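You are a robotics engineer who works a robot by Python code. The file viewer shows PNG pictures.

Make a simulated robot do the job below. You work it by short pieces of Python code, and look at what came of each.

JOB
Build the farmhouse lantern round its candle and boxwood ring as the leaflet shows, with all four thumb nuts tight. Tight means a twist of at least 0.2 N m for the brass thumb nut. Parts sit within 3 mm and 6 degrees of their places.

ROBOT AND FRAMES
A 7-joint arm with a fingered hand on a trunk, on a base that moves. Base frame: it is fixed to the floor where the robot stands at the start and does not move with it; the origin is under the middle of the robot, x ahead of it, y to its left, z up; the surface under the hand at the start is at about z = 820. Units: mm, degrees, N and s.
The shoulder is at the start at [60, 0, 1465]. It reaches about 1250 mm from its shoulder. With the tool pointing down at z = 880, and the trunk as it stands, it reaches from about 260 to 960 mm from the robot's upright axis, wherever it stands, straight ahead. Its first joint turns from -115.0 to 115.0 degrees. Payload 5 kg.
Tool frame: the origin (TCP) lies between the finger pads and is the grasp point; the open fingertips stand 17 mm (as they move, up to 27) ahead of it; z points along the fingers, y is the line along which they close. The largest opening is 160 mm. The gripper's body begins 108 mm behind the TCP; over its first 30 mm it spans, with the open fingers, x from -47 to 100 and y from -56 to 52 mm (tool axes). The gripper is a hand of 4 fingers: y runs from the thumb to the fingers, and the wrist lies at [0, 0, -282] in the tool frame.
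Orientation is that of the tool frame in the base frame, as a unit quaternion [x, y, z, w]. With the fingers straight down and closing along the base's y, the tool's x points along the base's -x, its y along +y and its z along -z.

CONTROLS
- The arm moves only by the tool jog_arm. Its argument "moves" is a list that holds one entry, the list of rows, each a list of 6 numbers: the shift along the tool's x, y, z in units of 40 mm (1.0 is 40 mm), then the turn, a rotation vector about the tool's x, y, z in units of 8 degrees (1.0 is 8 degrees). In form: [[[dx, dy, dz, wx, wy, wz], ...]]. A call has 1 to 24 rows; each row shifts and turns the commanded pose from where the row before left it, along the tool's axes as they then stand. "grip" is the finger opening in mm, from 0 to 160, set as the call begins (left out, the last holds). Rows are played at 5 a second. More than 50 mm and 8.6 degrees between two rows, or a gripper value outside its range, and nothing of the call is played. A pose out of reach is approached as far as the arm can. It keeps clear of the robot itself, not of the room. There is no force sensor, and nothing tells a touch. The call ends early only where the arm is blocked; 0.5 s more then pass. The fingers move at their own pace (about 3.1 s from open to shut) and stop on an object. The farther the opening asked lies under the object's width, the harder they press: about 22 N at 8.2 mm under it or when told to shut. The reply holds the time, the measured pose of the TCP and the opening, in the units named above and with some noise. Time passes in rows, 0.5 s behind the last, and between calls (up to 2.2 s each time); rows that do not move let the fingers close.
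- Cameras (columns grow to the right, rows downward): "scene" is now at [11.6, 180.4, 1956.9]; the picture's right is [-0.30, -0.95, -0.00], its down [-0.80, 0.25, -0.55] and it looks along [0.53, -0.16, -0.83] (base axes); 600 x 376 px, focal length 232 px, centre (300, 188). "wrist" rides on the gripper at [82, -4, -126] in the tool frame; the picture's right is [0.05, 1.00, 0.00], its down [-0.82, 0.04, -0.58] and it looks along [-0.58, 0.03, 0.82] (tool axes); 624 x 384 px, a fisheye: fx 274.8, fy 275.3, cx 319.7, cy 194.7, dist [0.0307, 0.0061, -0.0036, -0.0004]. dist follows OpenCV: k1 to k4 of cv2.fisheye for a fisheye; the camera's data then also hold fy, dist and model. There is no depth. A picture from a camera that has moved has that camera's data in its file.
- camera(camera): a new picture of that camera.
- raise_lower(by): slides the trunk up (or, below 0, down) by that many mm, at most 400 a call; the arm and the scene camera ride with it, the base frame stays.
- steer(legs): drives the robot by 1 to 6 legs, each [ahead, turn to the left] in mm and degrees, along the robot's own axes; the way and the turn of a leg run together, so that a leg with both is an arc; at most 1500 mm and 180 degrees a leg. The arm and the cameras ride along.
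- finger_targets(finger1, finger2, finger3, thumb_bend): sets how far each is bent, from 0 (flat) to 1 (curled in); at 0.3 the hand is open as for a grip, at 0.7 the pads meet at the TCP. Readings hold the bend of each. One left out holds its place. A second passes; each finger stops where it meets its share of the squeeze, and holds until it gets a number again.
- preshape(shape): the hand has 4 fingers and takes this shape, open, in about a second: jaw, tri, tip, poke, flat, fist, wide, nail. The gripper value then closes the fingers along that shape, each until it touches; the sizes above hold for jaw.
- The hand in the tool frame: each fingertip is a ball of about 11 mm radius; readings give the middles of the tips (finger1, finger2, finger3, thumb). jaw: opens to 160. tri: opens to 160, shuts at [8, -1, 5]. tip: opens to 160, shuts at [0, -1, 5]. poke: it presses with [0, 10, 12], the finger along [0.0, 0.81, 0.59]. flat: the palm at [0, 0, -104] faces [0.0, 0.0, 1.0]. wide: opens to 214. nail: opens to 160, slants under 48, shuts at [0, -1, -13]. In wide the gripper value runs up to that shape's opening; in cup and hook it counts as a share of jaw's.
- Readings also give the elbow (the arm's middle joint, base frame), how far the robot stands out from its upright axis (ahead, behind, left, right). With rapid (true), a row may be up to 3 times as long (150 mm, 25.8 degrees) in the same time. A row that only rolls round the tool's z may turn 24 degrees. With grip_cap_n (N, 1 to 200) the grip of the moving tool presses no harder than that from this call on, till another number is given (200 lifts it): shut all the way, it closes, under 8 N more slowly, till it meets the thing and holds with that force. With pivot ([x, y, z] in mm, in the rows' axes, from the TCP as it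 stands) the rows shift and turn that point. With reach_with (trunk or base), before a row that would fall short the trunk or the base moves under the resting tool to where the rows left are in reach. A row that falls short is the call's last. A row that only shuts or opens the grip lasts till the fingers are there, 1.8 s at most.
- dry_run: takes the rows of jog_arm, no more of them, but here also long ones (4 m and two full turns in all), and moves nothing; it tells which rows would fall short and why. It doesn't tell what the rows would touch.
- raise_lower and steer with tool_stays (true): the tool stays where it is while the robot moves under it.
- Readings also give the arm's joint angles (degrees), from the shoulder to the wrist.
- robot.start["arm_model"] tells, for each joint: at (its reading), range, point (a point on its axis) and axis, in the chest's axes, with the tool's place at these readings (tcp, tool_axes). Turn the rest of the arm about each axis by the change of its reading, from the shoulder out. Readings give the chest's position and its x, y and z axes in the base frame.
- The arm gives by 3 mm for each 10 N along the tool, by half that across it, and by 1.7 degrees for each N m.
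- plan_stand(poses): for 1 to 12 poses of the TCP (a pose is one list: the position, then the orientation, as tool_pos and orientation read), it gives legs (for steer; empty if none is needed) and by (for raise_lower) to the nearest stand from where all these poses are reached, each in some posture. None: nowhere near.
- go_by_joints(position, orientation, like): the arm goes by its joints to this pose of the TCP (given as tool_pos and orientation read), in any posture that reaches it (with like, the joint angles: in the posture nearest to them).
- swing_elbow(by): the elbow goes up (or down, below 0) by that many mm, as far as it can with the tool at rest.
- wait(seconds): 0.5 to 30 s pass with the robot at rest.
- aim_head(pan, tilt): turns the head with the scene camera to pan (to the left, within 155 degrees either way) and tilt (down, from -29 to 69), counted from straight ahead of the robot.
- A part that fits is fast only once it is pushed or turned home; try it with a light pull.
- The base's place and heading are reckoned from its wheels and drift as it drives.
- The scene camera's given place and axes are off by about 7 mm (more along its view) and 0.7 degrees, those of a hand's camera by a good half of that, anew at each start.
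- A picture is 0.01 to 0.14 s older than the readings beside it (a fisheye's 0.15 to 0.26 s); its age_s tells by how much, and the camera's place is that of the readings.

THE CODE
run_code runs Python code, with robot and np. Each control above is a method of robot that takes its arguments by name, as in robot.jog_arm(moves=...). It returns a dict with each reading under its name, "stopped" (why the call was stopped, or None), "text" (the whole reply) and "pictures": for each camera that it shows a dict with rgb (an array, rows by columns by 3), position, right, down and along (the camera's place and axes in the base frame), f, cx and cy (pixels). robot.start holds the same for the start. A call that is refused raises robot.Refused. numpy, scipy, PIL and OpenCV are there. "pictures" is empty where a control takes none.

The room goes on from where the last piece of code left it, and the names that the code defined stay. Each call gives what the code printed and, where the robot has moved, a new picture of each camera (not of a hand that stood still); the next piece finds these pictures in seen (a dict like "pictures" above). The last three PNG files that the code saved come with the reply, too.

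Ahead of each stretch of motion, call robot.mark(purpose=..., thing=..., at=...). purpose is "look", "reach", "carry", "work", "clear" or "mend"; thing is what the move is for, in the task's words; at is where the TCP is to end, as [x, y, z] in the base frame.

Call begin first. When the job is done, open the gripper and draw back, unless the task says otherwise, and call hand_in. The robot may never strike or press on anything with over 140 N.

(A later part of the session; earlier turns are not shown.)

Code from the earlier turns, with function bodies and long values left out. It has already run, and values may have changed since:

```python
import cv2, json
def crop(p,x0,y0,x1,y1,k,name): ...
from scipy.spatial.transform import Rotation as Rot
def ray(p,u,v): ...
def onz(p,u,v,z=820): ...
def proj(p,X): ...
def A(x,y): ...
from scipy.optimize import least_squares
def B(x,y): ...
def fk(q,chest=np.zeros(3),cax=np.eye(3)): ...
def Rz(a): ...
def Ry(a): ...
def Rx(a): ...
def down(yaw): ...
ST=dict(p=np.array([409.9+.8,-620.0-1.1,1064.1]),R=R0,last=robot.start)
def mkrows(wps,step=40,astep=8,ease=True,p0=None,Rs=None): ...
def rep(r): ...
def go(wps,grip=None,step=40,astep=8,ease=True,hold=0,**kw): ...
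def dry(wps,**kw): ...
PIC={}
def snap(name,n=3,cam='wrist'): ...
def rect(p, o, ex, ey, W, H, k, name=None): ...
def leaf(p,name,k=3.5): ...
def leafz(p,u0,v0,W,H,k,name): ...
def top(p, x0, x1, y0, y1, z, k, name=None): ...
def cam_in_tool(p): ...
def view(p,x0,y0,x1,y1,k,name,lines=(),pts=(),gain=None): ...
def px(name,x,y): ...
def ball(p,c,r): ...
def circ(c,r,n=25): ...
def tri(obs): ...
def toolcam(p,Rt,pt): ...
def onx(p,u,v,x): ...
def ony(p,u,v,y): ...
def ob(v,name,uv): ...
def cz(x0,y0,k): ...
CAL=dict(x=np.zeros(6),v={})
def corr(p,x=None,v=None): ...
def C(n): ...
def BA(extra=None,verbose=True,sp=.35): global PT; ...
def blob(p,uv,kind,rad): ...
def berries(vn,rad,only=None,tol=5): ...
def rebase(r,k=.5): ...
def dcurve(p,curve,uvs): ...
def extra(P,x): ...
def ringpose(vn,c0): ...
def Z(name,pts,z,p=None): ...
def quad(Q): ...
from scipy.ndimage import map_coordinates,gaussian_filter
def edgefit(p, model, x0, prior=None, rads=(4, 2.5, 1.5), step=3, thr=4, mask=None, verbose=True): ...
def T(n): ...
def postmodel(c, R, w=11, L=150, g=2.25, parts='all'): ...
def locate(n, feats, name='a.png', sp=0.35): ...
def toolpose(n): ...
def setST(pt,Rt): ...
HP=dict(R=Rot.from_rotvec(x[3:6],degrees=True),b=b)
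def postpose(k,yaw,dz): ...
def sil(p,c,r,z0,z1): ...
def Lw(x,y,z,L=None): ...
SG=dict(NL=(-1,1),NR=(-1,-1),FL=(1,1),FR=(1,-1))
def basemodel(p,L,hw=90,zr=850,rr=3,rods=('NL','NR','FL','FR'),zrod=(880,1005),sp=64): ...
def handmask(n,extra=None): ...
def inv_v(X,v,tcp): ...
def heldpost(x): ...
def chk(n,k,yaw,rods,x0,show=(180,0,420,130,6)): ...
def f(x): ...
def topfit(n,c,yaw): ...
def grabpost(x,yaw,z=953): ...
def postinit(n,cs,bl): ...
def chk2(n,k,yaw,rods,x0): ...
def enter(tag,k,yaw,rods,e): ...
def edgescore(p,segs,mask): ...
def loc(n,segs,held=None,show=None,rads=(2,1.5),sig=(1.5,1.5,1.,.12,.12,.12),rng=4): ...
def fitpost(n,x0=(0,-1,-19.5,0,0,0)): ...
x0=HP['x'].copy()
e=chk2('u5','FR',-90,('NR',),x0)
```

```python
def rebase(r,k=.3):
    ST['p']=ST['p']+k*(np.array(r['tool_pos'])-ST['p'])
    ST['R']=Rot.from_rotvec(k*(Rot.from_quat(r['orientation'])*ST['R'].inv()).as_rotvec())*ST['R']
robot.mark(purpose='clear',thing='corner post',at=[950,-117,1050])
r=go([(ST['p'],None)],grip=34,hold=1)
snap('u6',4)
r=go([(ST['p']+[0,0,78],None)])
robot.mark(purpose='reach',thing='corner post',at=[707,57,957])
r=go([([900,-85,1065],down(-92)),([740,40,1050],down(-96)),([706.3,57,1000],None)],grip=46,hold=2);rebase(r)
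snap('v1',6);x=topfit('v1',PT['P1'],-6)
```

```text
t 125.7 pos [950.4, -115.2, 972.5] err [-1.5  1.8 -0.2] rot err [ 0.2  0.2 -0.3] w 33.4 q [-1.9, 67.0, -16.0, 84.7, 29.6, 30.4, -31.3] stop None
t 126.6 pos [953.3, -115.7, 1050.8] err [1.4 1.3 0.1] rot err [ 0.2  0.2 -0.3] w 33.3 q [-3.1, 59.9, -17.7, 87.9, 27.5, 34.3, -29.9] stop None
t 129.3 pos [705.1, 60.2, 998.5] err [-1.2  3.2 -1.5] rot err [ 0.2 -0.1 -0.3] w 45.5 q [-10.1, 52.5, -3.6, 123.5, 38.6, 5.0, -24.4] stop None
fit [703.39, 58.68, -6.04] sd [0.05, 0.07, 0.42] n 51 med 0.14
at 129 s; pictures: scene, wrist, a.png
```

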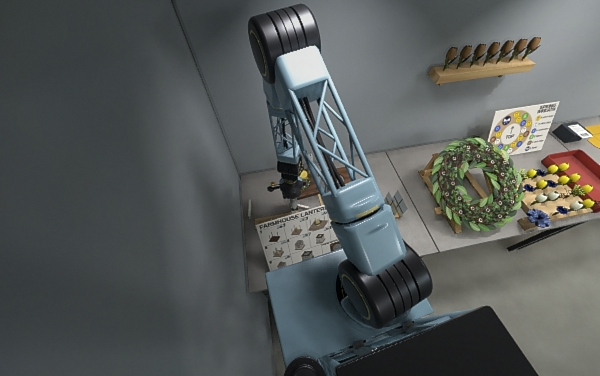

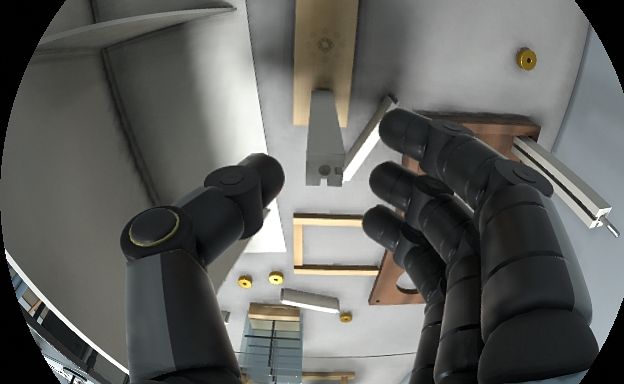

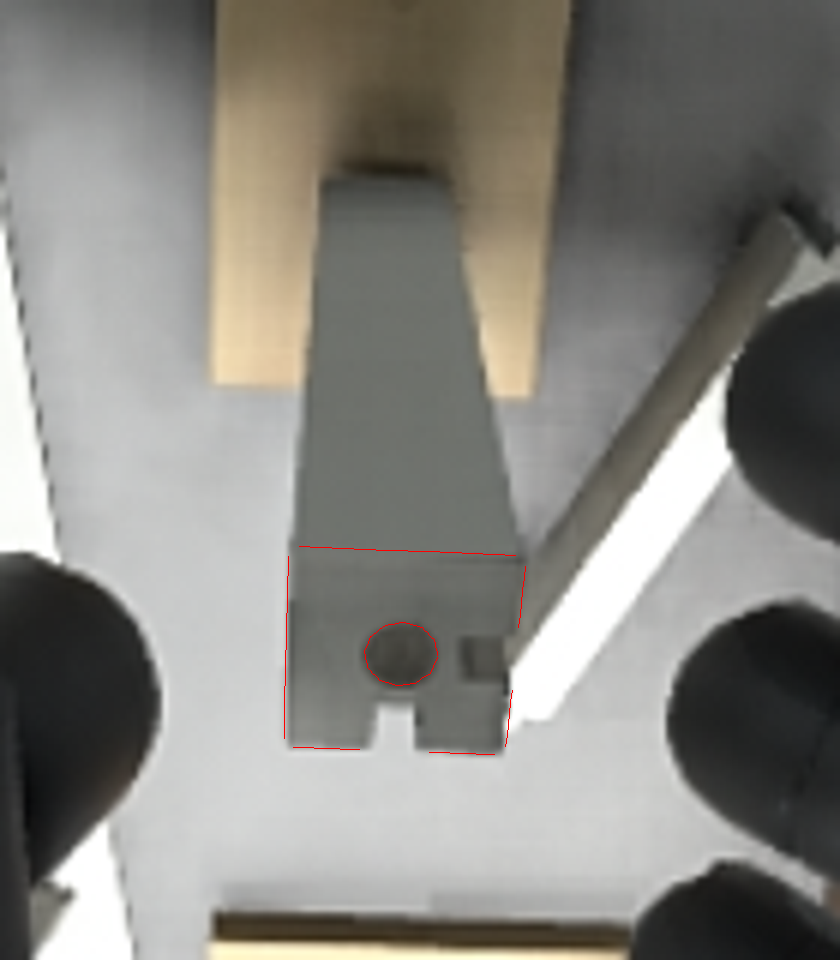

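```python
def M3(q): return np.array([q['right'],q['down'],q['along']]).T
LV=['c4','r7','o1','c8','c1','c2','c5','r1','r2','p1','p7','p8','p9','p10','p11','p13','q2','q3','q4','q5','q6','q7','q8','u2','u3','ua1','ua2','ua4','u5']
TRUE={n:C(n) for n in LV}
def recal(TRUE,wts=None):
    def f(z):
        out=[];Q=Rot.from_rotvec(z[9:12],degrees=True)
        for n,t in TRUE.items():
            q=corr(PIC[n],z[:6]);tp=t['position']+t['along']*0
            # compare at a point 150 mm in front of the camera (near the TCP)
            a=q['position']+150*q['along'];b_=Q.apply(t['position']+150*t['along']-[890,-53,900])+[890,-53,900]+z[6:9]
            w=1 if wts is None else wts.get(n,1)
            out+=[w*(a-b_)/1.,w*Rot.from_matrix(M3(q)@(Q.as_matrix()@M3(t)).T).as_rotvec(degrees=True)/.12]
        out+=[[z[8]/.3],z[9:11]/.1,z[:6]/np.array([5,5,8,.6,.6,.6])]
        return np.concatenate(out)
    rr=least_squares(f,np.r_[CAL['x'],np.zeros(6)],loss='soft_l1',f_scale=1.5)
    print(np.round(rr.x,2).tolist(),np.round(np.sqrt(np.diag(np.linalg.inv(rr.jac.T@rr.jac))),2).tolist(),'rms',np.sqrt(np.mean(rr.fun**2)));return rr
print(np.round(CAL['x'],2).tolist());rr=recal(TRUE)
print(np.round(rr.fun[:6*len(LV)].reshape(-1,6)[:,:3],1).T)
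q=corr(PIC['v1'],rr.x[:6]);uv=proj(C('v1'),[703.39,58.68,980.7])[0];print(onz(q,*uv,980.7))
```

```text
[-5.3, -0.67, 8.06, 0.09, 0.31, 0.15]
[-4.87, -0.16, 8.28, 0.09, 0.39, 0.15, -0.52, 0.26, 0.0, 0.01, 0.05, -0.0] [0.25, 0.29, 0.33, 0.03, 0.07, 0.1, 0.26, 0.24, 0.3, 0.02, 0.03, 0.11] rms 0.7110255369746106
[[-0.3  0.1  0.8 -0.3  0.3  0.2 -0.3  0.1 -0.7 -0.3  1.  -0.3 -0.3 -0.2 -0.2 -0.2 -1.3 -0.2 -0.3 -0.3  0.1  0.6  0.7  1.2 -0.4  0.6  0.7 -2.5  0.8]
 [ 0.2 -0.1  0.5  0.6  0.4  1.4 -0.2 -0.8  0.3  0.4 -0.4 -0.4 -0.5  0.4  1.1 -1.1 -0.8 -0.9 -1.8  0.1 -0.1 -0.2 -0.2 -0.2  1.  -0.3  0.7  1.2 -0.6]
 [ 0.   1.  -0.7  0.4  0.   0.3  0.2  0.9 -0.1 -0.4 -0.3  0.1 -0.3  0.4 -0.3  0.4  1.2  0.8 -0.3  0.7  1.3 -0.6  0.4 -1.5 -1.6 -1.3 -0.4 -3.   0.6]]
[704.   58.  980.7]
at 129 s; pictures: none, as the robot has not moved
```

```python
CAL['x']=rr.x[:6].copy();LAN=np.array([889.55,-53.05,-0.05]);ROD={k:Lw(s[0]*64,s[1]*64,1021.4) for k,s in SG.items()}
x=topfit('v1',np.array([704,58]),-6);pt,Rt=toolpose('v1');print(pt,ST['p']);ST['p']=pt
R=down(-96);tp=np.r_[x[:2],0]+R.apply([0,0.3,0]);tp[2]=957
r=go([(tp+[0,0,18],R),(tp,None)],step=20)
robot.mark(purpose='carry',thing='corner post',at=[825.5,-117,971])
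r=go([(ST['p'],None)],grip=10,hold=7);print(r['fingertips'])
p0=ST['p'].copy()
r=go([(p0+[0,0,70],None)],step=18)
r=go([(p0+[0,0,125],down(-90)),([725,20,1170],down(-70)),([790,-85,1180],down(-20)),([824,-117,1165],down(0))],hold=2)
snap('v2',8)
view(T('v2'),240,50,420,270,5.5,'c.png',gain=.8)
def postmodel(c,R,w=11,L=150):
    P=lambda x,y,z:c+R.apply([x,y,z])
    return [(P(w,-w,L),P(w,-3,L)),(P(w,3,L),P(w,w,L)),(P(w,-w,L-3),P(w,-w,L-110)),(P(w,w,L-3),P(w,w,L-25)),(P(w,w,2),P(w,w,18)),
       (P(w,-w+1,0),P(w,w-1,0)),(P(-w,-w+1,0),P(-w,-3,0)),(P(-w,3,0),P(-w,w-1,0)),(P(w-1,w,0),P(3,w,0)),(P(-3,w,0),P(-w+1,w,0)),(P(w-1,-w,0),P(-w+1,-w,0))]
e=chk2('v2','NR',0,('FR','NR'),(0,0,-23,0,0,0))
```

```text
fit [703.99, 58.01, -6.04] sd [0.05, 0.07, 0.42] n 51 med 0.15
[705.3  59.4 998.6] [705.9  58.  999.5]
t 130.5 pos [704.2, 56.9, 958.0] err [-0.1 -1.1  1. ] rot err [ 0.1  0.1 -0.2] w 45.5 q [-7.4, 57.4, -1.0, 121.2, 38.0, 1.8, -24.9] stop None
t 133.3 pos [704.0, 56.7, 958.5] err [-0.3 -1.3  1.5] rot err [ 0.2  0.1 -0.2] w 13.9 q [-7.3, 57.4, -0.9, 121.3, 38.0, 1.7, -24.9] stop None
[[30.5, 13.0, 3.7], [0.1, 22.3, 7.7], [-29.3, 12.4, 4.4], [0.3, -19.0, 3.8]]
t 134.8 pos [704.8, 58.0, 1028.1] err [0.5 0.  1.1] rot err [ 0.2  0.1 -0.2] w 13.6 q [-12.7, 48.9, -6.8, 125.0, 40.7, 8.3, -25.9] stop None
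t 138.7 pos [825.5, -116.1, 1165.4] err [1.5 0.9 0.4] rot err [ 0.3  0.  -0.3] w 13.6 q [12.3, 39.9, 1.8, 109.4, -1.7, 30.8, -99.1] stop None
fit [-0.13, 1.89, -20.54, 1.43, 0.03, -1.14] sd [0.3, 0.16, 0.43, 0.09, 0.1, 0.53] n 47 med 0.12
bottom in tool [ -0.1  -1.9 129.4]
fit [0.22, -0.31, 0.3, -0.01, -0.01, -0.07] sd [0.92, 0.35, 0.57, 0.07, 0.08, 0.09] n 48 med 0.12
[ 825.9 -117.  1164.9] bottom-rod [ 0.9 -1.3 14.1] tilt [-1.2 -0.1  0.8]
at 139 s; pictures: scene, wrist, c.png, a.png, b.png
```

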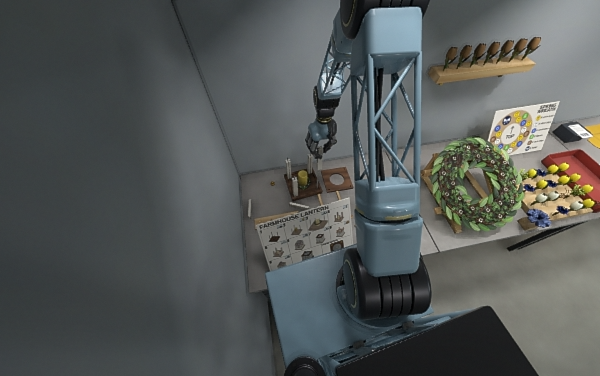

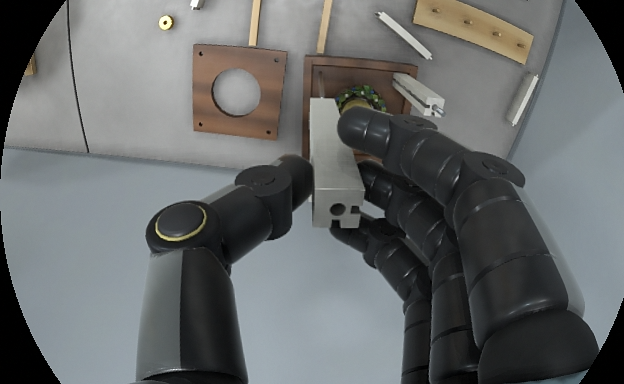

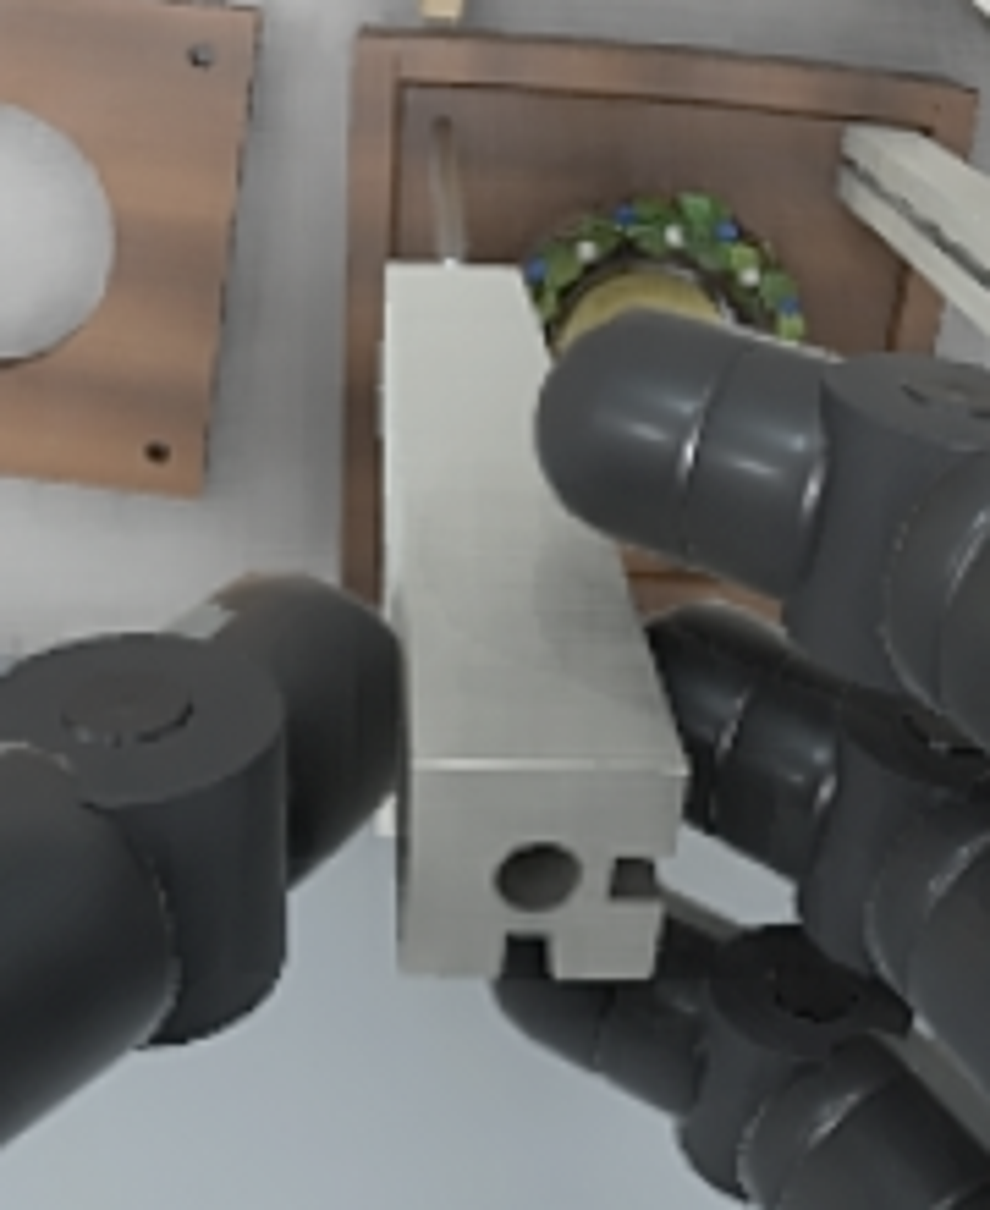

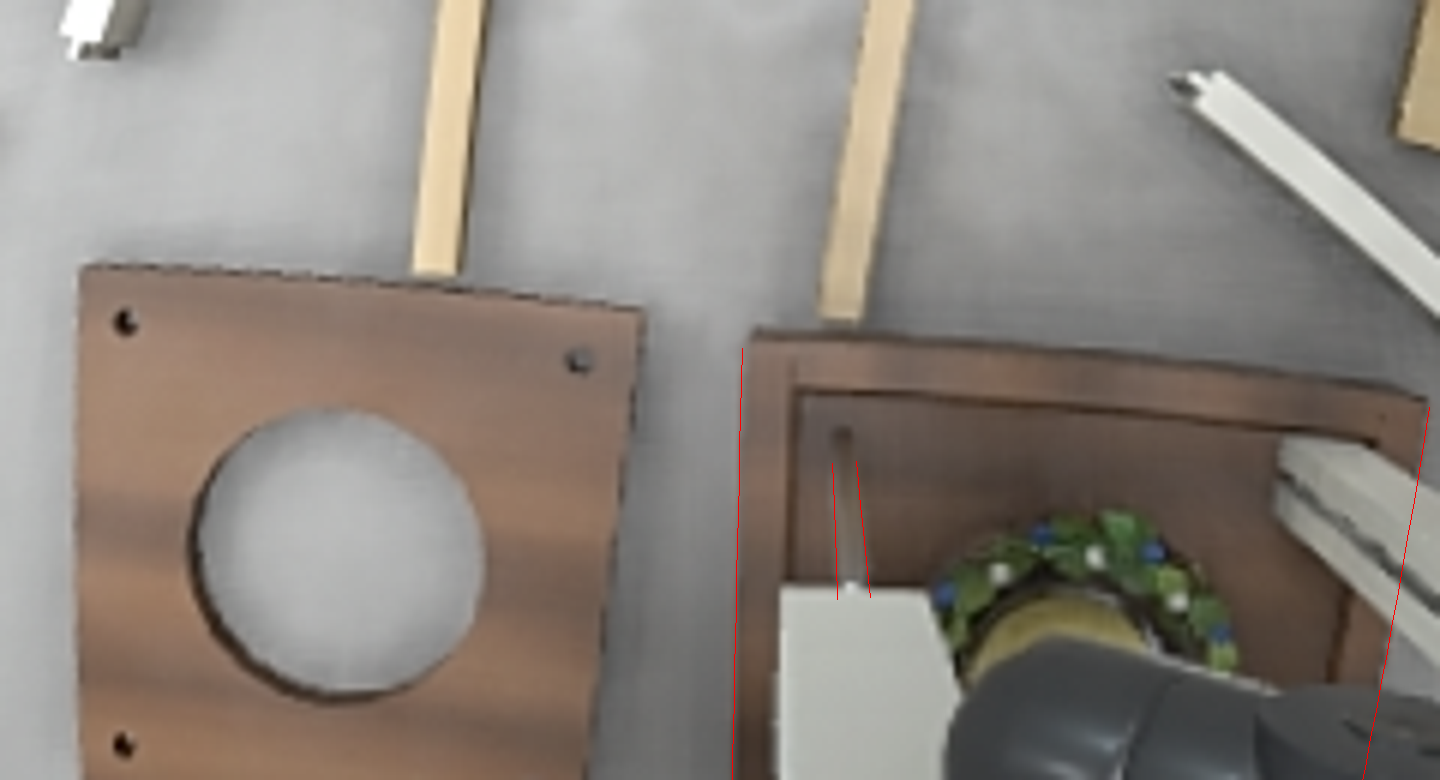

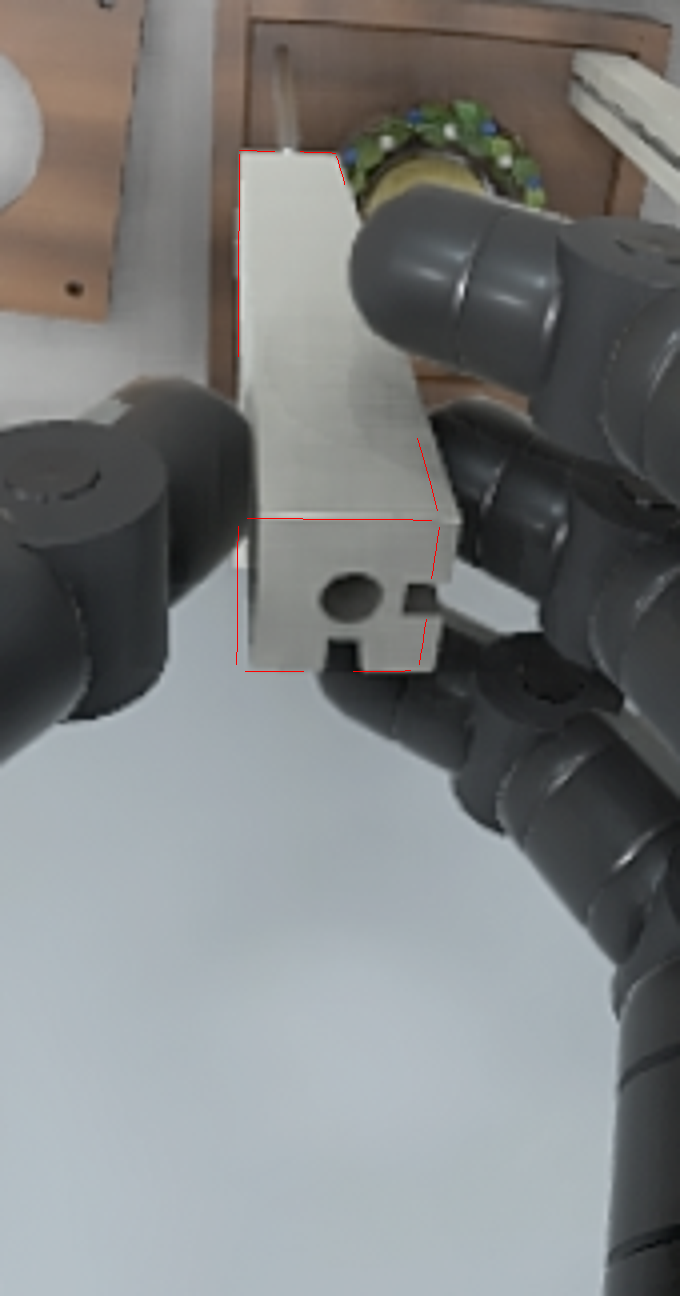

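```python
def basemodel(p,L,hw=90,zr=850,rr=3,rods=('NL','NR','FL','FR'),zrod=(880,1005),sp=64):
    S=[];c=Rz(-L[2]).apply(np.r_[p['position'][:2]-L[:2],0])
    for ax in(0,1):
        for s in(-1,1):
            if abs(s*c[ax]-hw)<4: z=835
            else: z=zr if s*c[ax]<hw else 820
            a=[0,0];b=[0,0];a[ax]=b[ax]=s*hw;a[1-ax]=-hw+3;b[1-ax]=hw-3
            for t in range(4):
                aa=np.array(a)+(np.array(b)-a)*t/4;bb=np.array(a)+(np.array(b)-a)*(t+1)/4
                S.append((Lw(*aa,z,L),Lw(*bb,z,L)))
    for k in rods: S+=sil(p,Lw(SG[k][0]*sp,SG[k][1]*sp,0,L),rr,*zrod)
    return S
a=cz(240,50,5.5)
x1=postinit('v2',[a(413,768),a(686,771),a(652,978),a(404,973)],a(386,264));print(x1)
def postmodel(c,R,w=11,L=150):
    P=lambda x,y,z:c+R.apply([x,y,z])
    return [(P(w,-w,L),P(w,-3,L)),(P(w,3,L),P(w,w,L)),(P(w,-w,L-3),P(w,-w,L-35)),(P(w,w,L-3),P(w,w,L-30)),(P(w,w,2),P(w,w,18)),
       (P(w,-w+1,0),P(w,w-1,0)),(P(-w,-w+1,0),P(-w,-3,0)),(P(-w,3,0),P(-w,w-1,0)),(P(w-1,w,0),P(3,w,0)),(P(-3,w,0),P(-w+1,w,0))]+[(P(3.5*np.cos(t),3.5*np.sin(t),0),P(3.5*np.cos(t+.52),3.5*np.sin(t+.52),0)) for t in np.arange(0,6.2,.5236)]
e=chk2('v2','NR',0,('NR',),x1)
```

```text
[ -0.7   4.1 -19.6   2.2  -0.   -0.2]
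fit [0.18, 3.89, -20.84, 2.27, -0.05, -0.01] sd [0.29, 0.11, 0.39, 0.1, 0.1, 0.42] n 57 med 0.19
bottom in tool [  0.   -2.1 129. ]
fit [-0.43, -0.42, 0.38, -0.0, 0.02, -0.03] sd [0.47, 0.35, 0.61, 0.06, 0.08, 0.07] n 74 med 0.11
[ 825.3 -117.1 1164.9] bottom-rod [ 0.1 -1.5 14.5] tilt [-2.  -0.2 -0.3]
at 139 s; pictures: a.png, b.png
```

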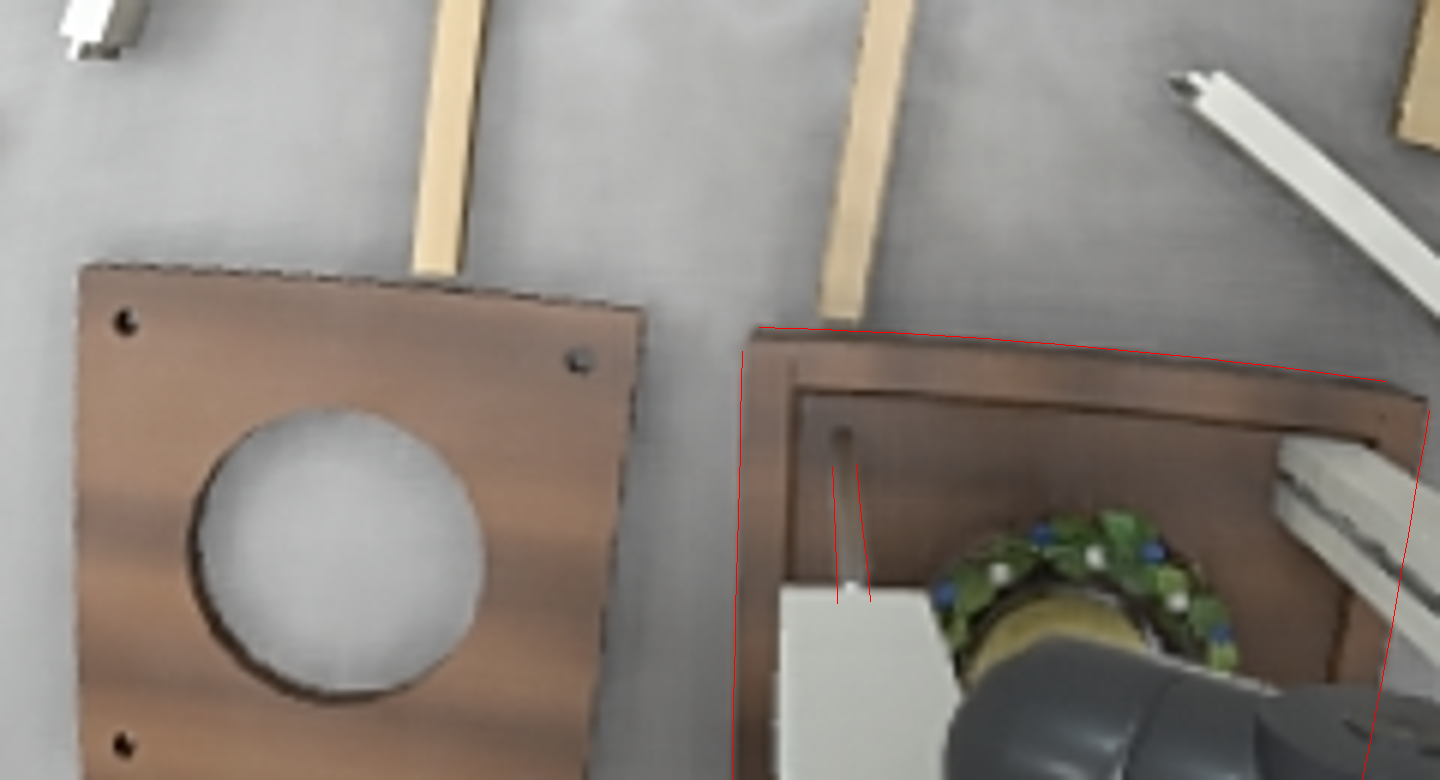

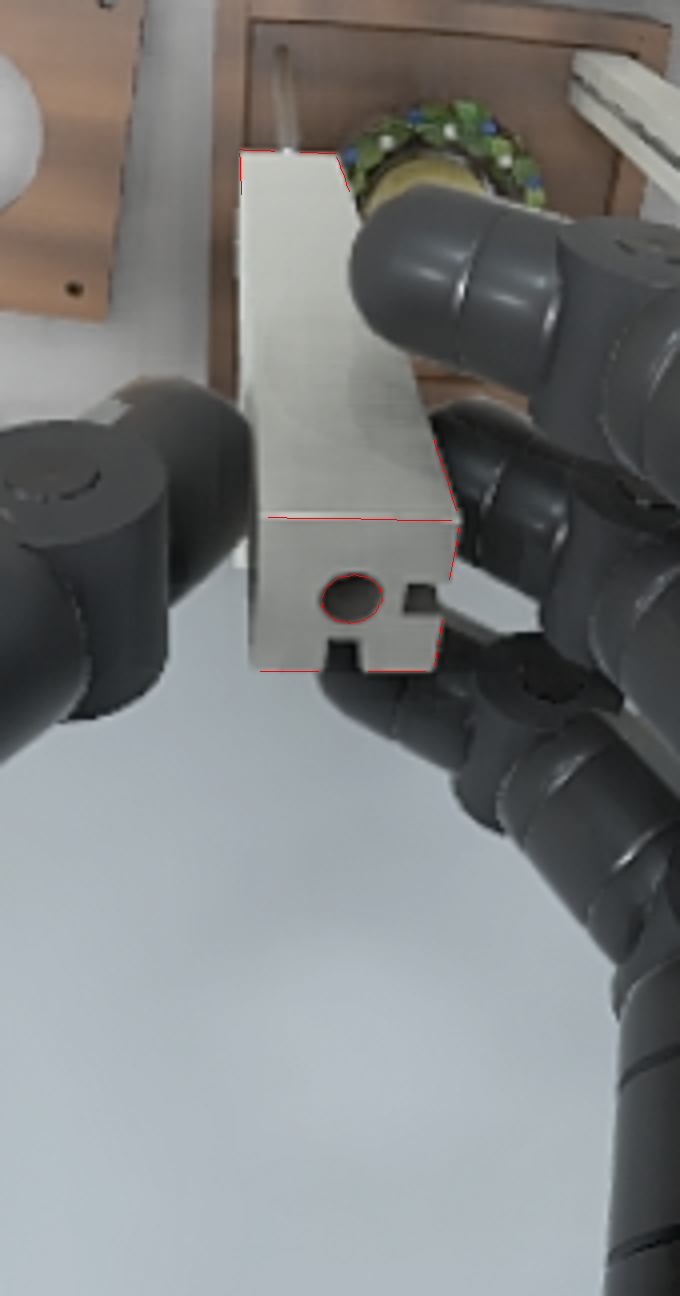

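```python
x0=HP['x'].copy()
r=go([postpose('NR',0,3)],step=8,hold=2)
e=chk2('v3','NR',0,('NR',),x0)
assert np.hypot(*e[:2])<4 and 0<e[2]<6
e=enter('va','NR',0,('NR',),e)
```

```text
t 139.8 pos [824.7, -120.4, 1154.1] err [-1.  -0.3  0.7] rot err [0.1 0.3 0.1] w 13.6 q [15.1, 41.3, 3.9, 108.7, -0.7, 30.8, -101.6] stop None
fit [0.28, 3.89, -20.93, 2.3, -0.12, -0.03] sd [0.28, 0.11, 0.39, 0.1, 0.1, 0.42] n 57 med 0.21
bottom in tool [ -0.   -2.1 128.9]
fit [-2.1, -0.64, -0.0, -0.02, 0.04, 0.05] sd [0.55, 0.39, 0.55, 0.07, 0.09, 0.07] n 70 med 0.11
[ 824.5 -121.7 1154.2] bottom-rod [-1.5 -1.5  3.9] tilt [0.1 0.1 0.2]
t 140.4 pos [825.2, -119.7, 1150.9] err [-0.6  0.8 -1.4] rot err [-0.   0.1 -0.1] w 13.6 q [15.0, 41.6, 3.9, 108.6, -0.7, 30.7, -101.5] stop None
fit [0.26, 3.89, -20.91, 2.31, -0.13, 0.02] sd [0.29, 0.11, 0.4, 0.1, 0.1, 0.42] n 57 med 0.2
bottom in tool [ -0.1  -2.2 129. ]
fit [0.35, -0.07, -0.09, 0.01, -0.01, 0.05] sd [0.44, 0.36, 0.53, 0.07, 0.07, 0.07] n 71 med 0.1
[ 826.1 -119.7 1151.7] bottom-rod [0.2 0.4 1.3] tilt [0.  0.1 0.1]
t 141.5 pos [825.5, -118.9, 1140.7] err [-0.4  1.2  0.3] rot err [ 0.2  0.1 -0.1] w 13.6 q [15.0, 42.6, 3.9, 108.5, -0.8, 29.7, -101.4] stop None
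fit [0.25, 3.88, -20.91, 2.3, -0.11, 0.01] sd [0.29, 0.11, 0.39, 0.1, 0.1, 0.43] n 57 med 0.21
bottom in tool [ -0.   -2.1 129. ]
fit [0.56, -0.53, 1.27, 0.02, -0.01, 0.08] sd [0.44, 0.35, 0.78, 0.07, 0.08, 0.08] n 77 med 0.06
[ 826.  -119.9 1141.9] bottom-rod [ 0.1  0.3 -8.5] tilt [0.  0.1 0.1]
t 142.9 pos [825.2, -119.1, 1128.4] err [-0.7  1.  -2. ] rot err [-0.   0.3 -0.2] w 13.6 q [14.4, 43.8, 3.1, 108.3, 0.3, 28.7, -102.5] stop None
fit [0.27, 3.89, -20.97, 2.3, -0.12, -0.2] sd [0.28, 0.11, 0.39, 0.1, 0.1, 0.44] n 56 med 0.21
bottom in tool [ -0.   -2.1 128.9]
fit [-0.0, -0.0, 0.0, 0.0, 0.0, 0.0] sd [0.42, 0.36, 0.52, 0.07, 0.07, 0.07] n 70 med 0.29
[ 826.2 -120.4 1128.3] bottom-rod [  0.4  -0.2 -22. ] tilt [0.1 0.  0.3]
PAST
at 143 s; pictures: scene, wrist, a.png, b.png
```

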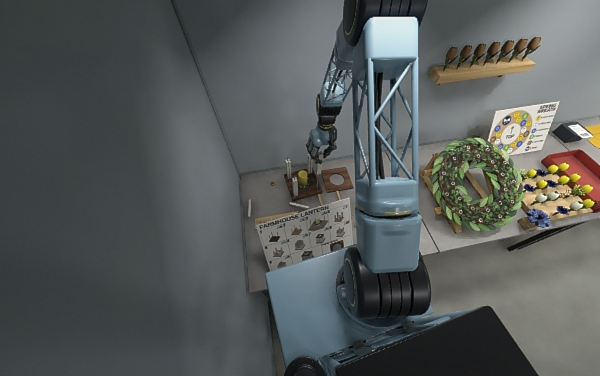

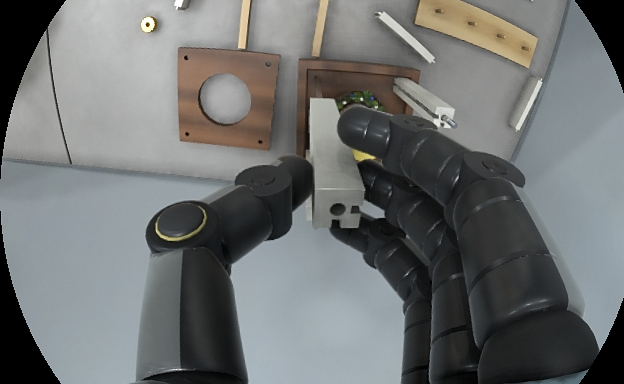

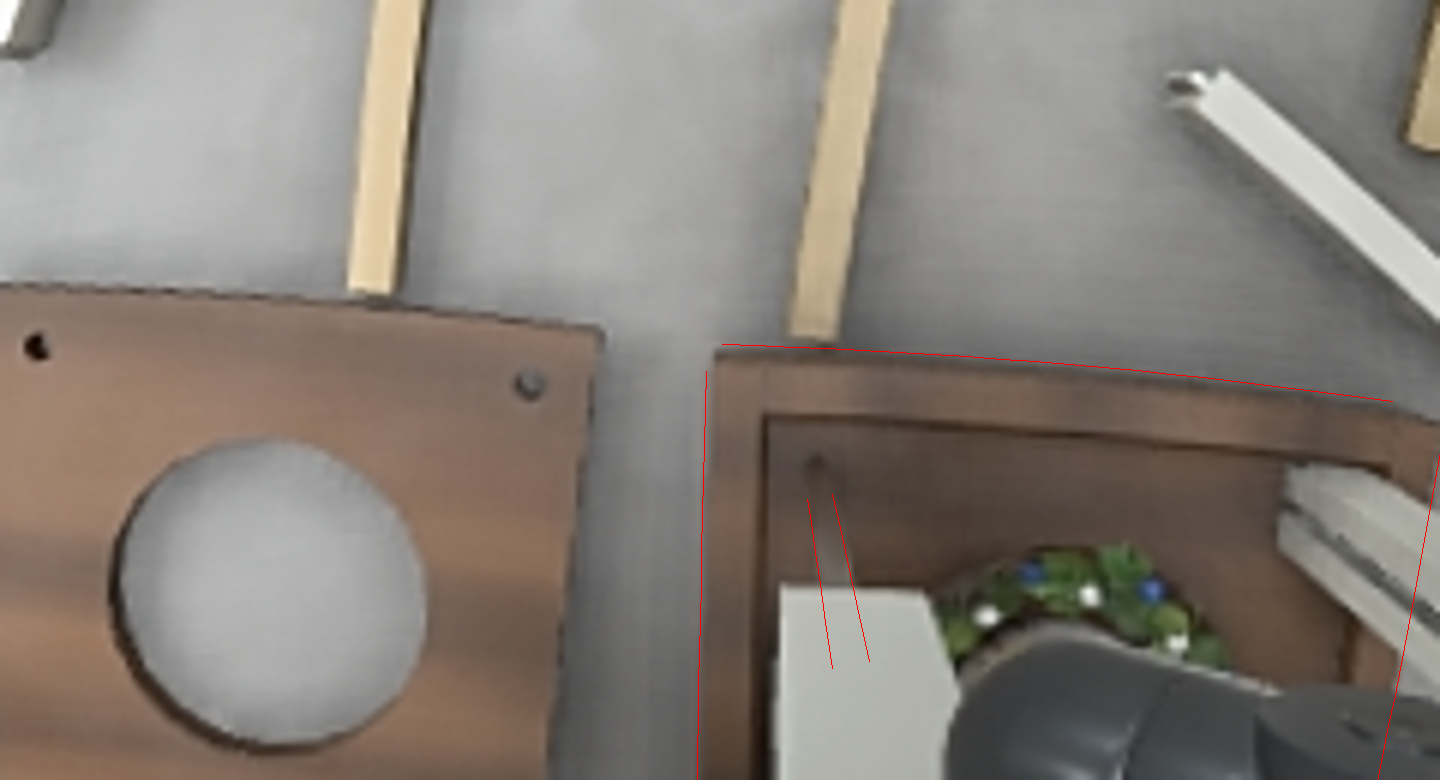

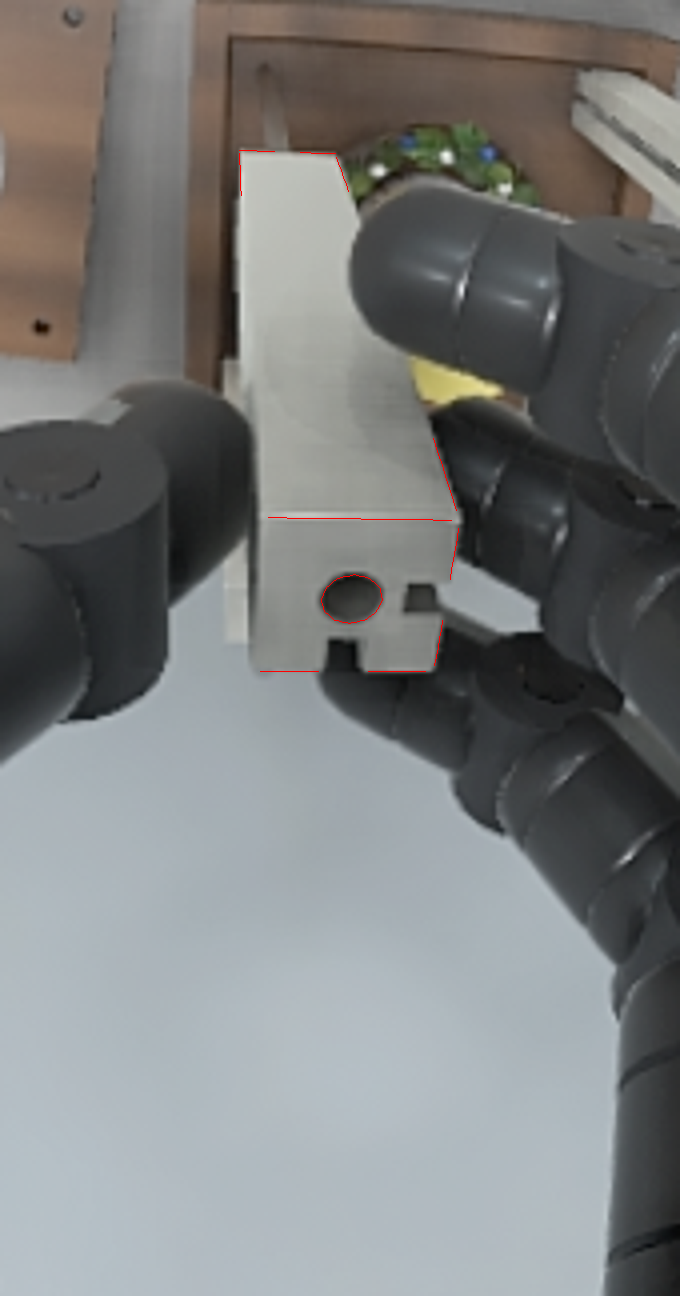

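```python
_ls=least_squares
def least_squares(f,x0,**kw):
    x0=np.array(x0,float)
    if np.linalg.norm(x0)<1e-3:x0=np.zeros_like(x0)
    return _ls(f,x0,**kw)
e=chk2('va3','NR',0,('NR',),HP['x'])
x0=HP['x'].copy()
r=go([postpose('NR',0,-30),postpose('NR',0,-177.3)],step=18,hold=1)
e=chk2('v5','NR',0,(),x0)
```

```text
fit [0.27, 3.89, -20.98, 2.3, -0.12, -0.19] sd [0.28, 0.11, 0.39, 0.1, 0.1, 0.44] n 56 med 0.21
bottom in tool [ -0.   -2.1 128.9]
fit [-0.48, -0.34, 0.61, 0.01, 0.02, 0.02] sd [0.43, 0.37, 0.67, 0.07, 0.08, 0.07] n 68 med 0.09
[ 825.8 -120.8 1128.9] bottom-rod [ -0.1  -0.5 -21.4] tilt [0.1 0.1 0.4]
t 145.6 pos [825.3, -120.2, 971.7] err [-0.4 -0.2 -1.3] rot err [-0.   0.1  0.2] w 13.5 q [14.6, 59.7, 3.3, 103.1, -1.9, 18.1, -101.2] stop None
fit [0.4, 4.06, -21.32, 2.45, -0.24, 0.76] sd [0.33, 0.13, 0.47, 0.12, 0.11, 0.45] n 50 med 0.29
bottom in tool [ -0.2  -2.4 128.5]
fit [-1.44, 0.77, 0.37, -0.07, -0.17, 0.03] sd [0.47, 0.26, 0.37, 0.11, 0.18, 0.06] n 76 med 0.07
[ 824.2 -120.4  973.4] bottom-rod [  -1.1   -0.7 -176.5] tilt [-0.2 -0.2 -0.6]
at 146 s; pictures: scene, wrist, a.png, b.png
```

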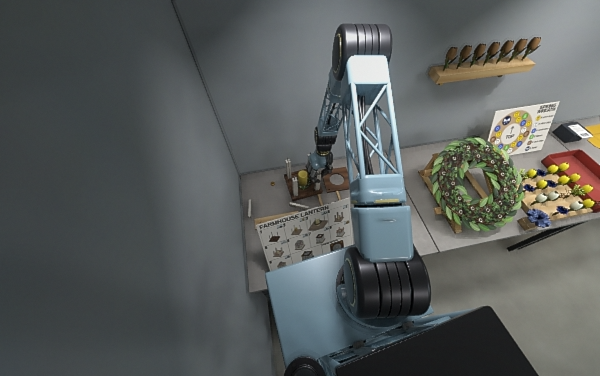

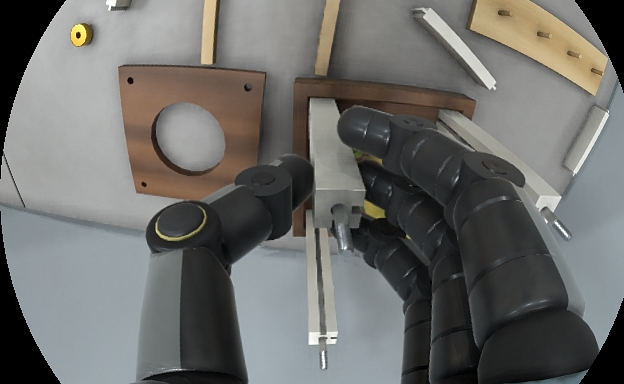

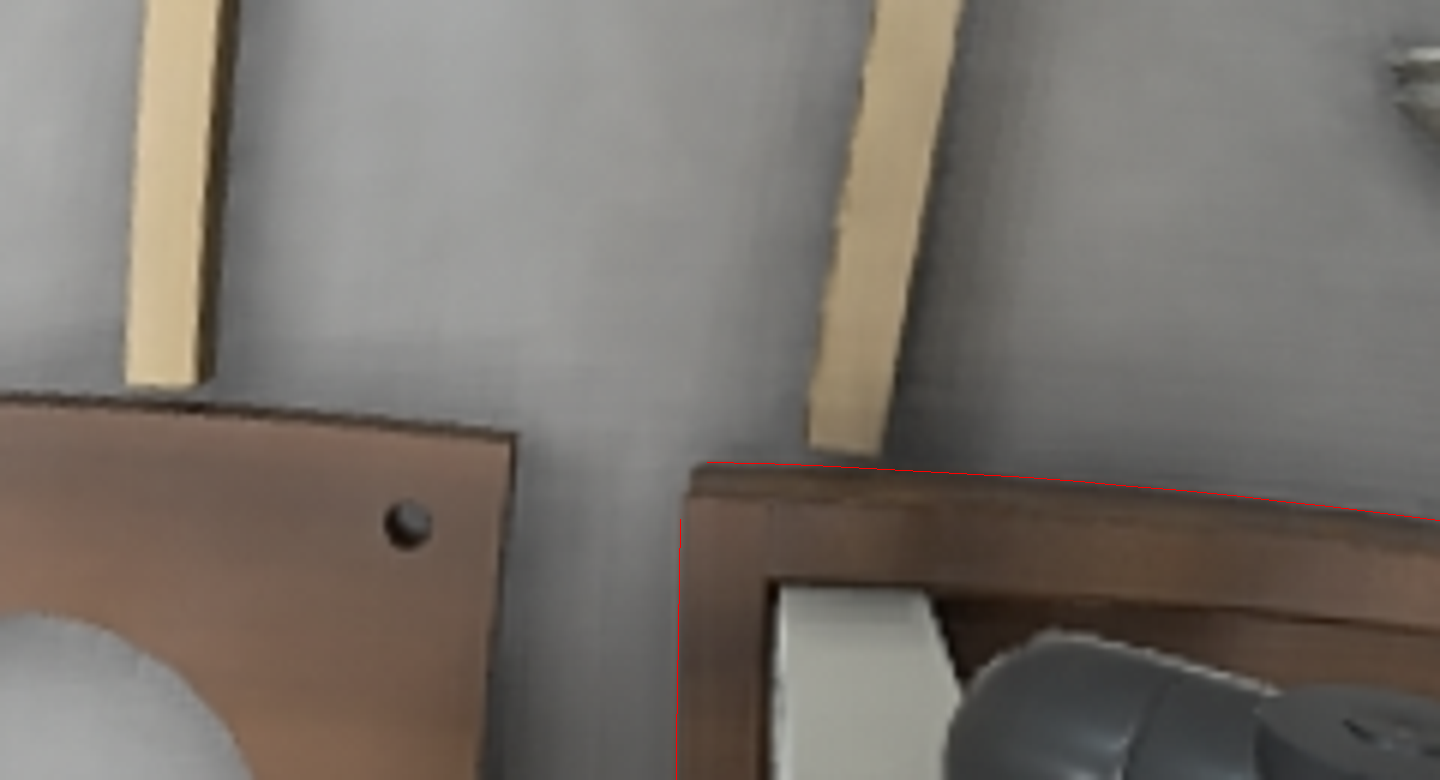

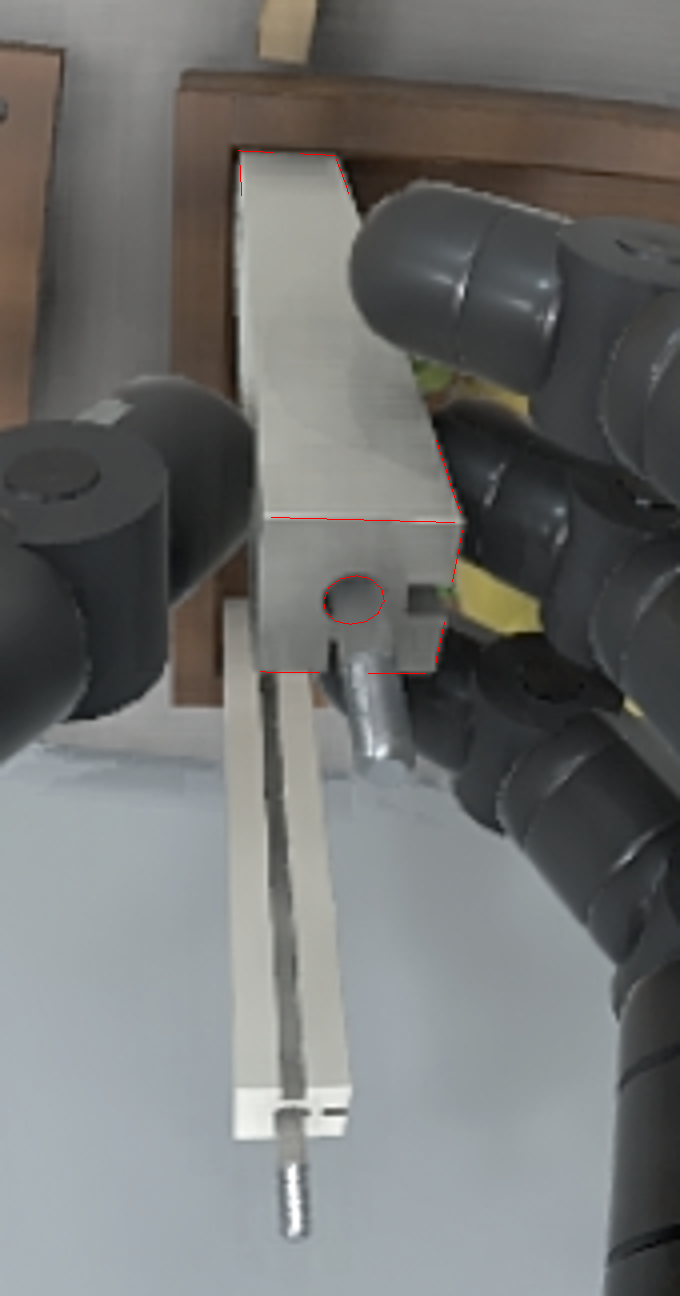

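```python
RD=dict(L=52,t=6,h=28,tl=4.5,tt=1.5)
def boxedges(p,P,x0,x1,y0,y1,z0,z1,cam):
    # visible silhouette/crease edges of a box in part frame; cam = camera position in part frame
    lo=np.array([x0,y0,z0]);hi=np.array([x1,y1,z1]);S=[]
    vis=lambda ax,s:(cam[ax]>hi[ax]) if s else (cam[ax]<lo[ax])
    for ax in range(3):
        a1,a2=[i for i in range(3) if i!=ax]
        for s1 in(0,1):
            for s2 in(0,1):
                if vis(a1,s1) or vis(a2,s2):
                    a=lo.astype(float).copy();b_=hi.astype(float).copy()
                    a[a1]=b_[a1]=(hi if s1 else lo)[a1];a[a2]=b_[a2]=(hi if s2 else lo)[a2]
                    S.append((P(*a),P(*b_)))
    return S
def railw(p,x,D=None,cam=None,tong=True):
    # x: cx,cy,ang ; standing on the table
    D=RD if D is None else D;R=Rz(x[2]);c=np.r_[x[:2],820];P=lambda a,b_,z:c+R.apply([a,b_,z])
    cam=R.inv().apply(p['position']-c) if cam is None else cam
    S=boxedges(p,P,-D['L'],D['L'],-D['t'],D['t'],0,D['h'],cam)
    if tong:
        for s in(-1,1):
            e=s*(D['L']+D['tl']);S+=[(P(e,-D['tt'],D['h']),P(e,D['tt'],D['h']))]+[(P(s*(D['L']+.7),y,D['h']),P(e,y,D['h'])) for y in(-D['tt'],D['tt'])]
    return S
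def showw(n,X,name,k=7,m=60,lines=(),pts=(),gain=.9):
    p=C(n);u,v=proj(p,X)[0].astype(int);view(p,max(u-m,0),max(v-m,0),min(u+m,624),min(v+m,384),k,name,lines=lines,pts=pts,gain=gain)
showw('v5',[755,13,840],'a.png',k=10,lines=railw(C('v5'),[755,13,57]))
showw('r6',[823.6,272.8,835],'b.png',k=9,m=75,lines=railw(C('r6'),[823.6,272.8,-12.3]))
showw('p13',[755,13,840],'c.png',k=10)
```

```text
at 146 s; pictures: a.png, b.png, c.png
```

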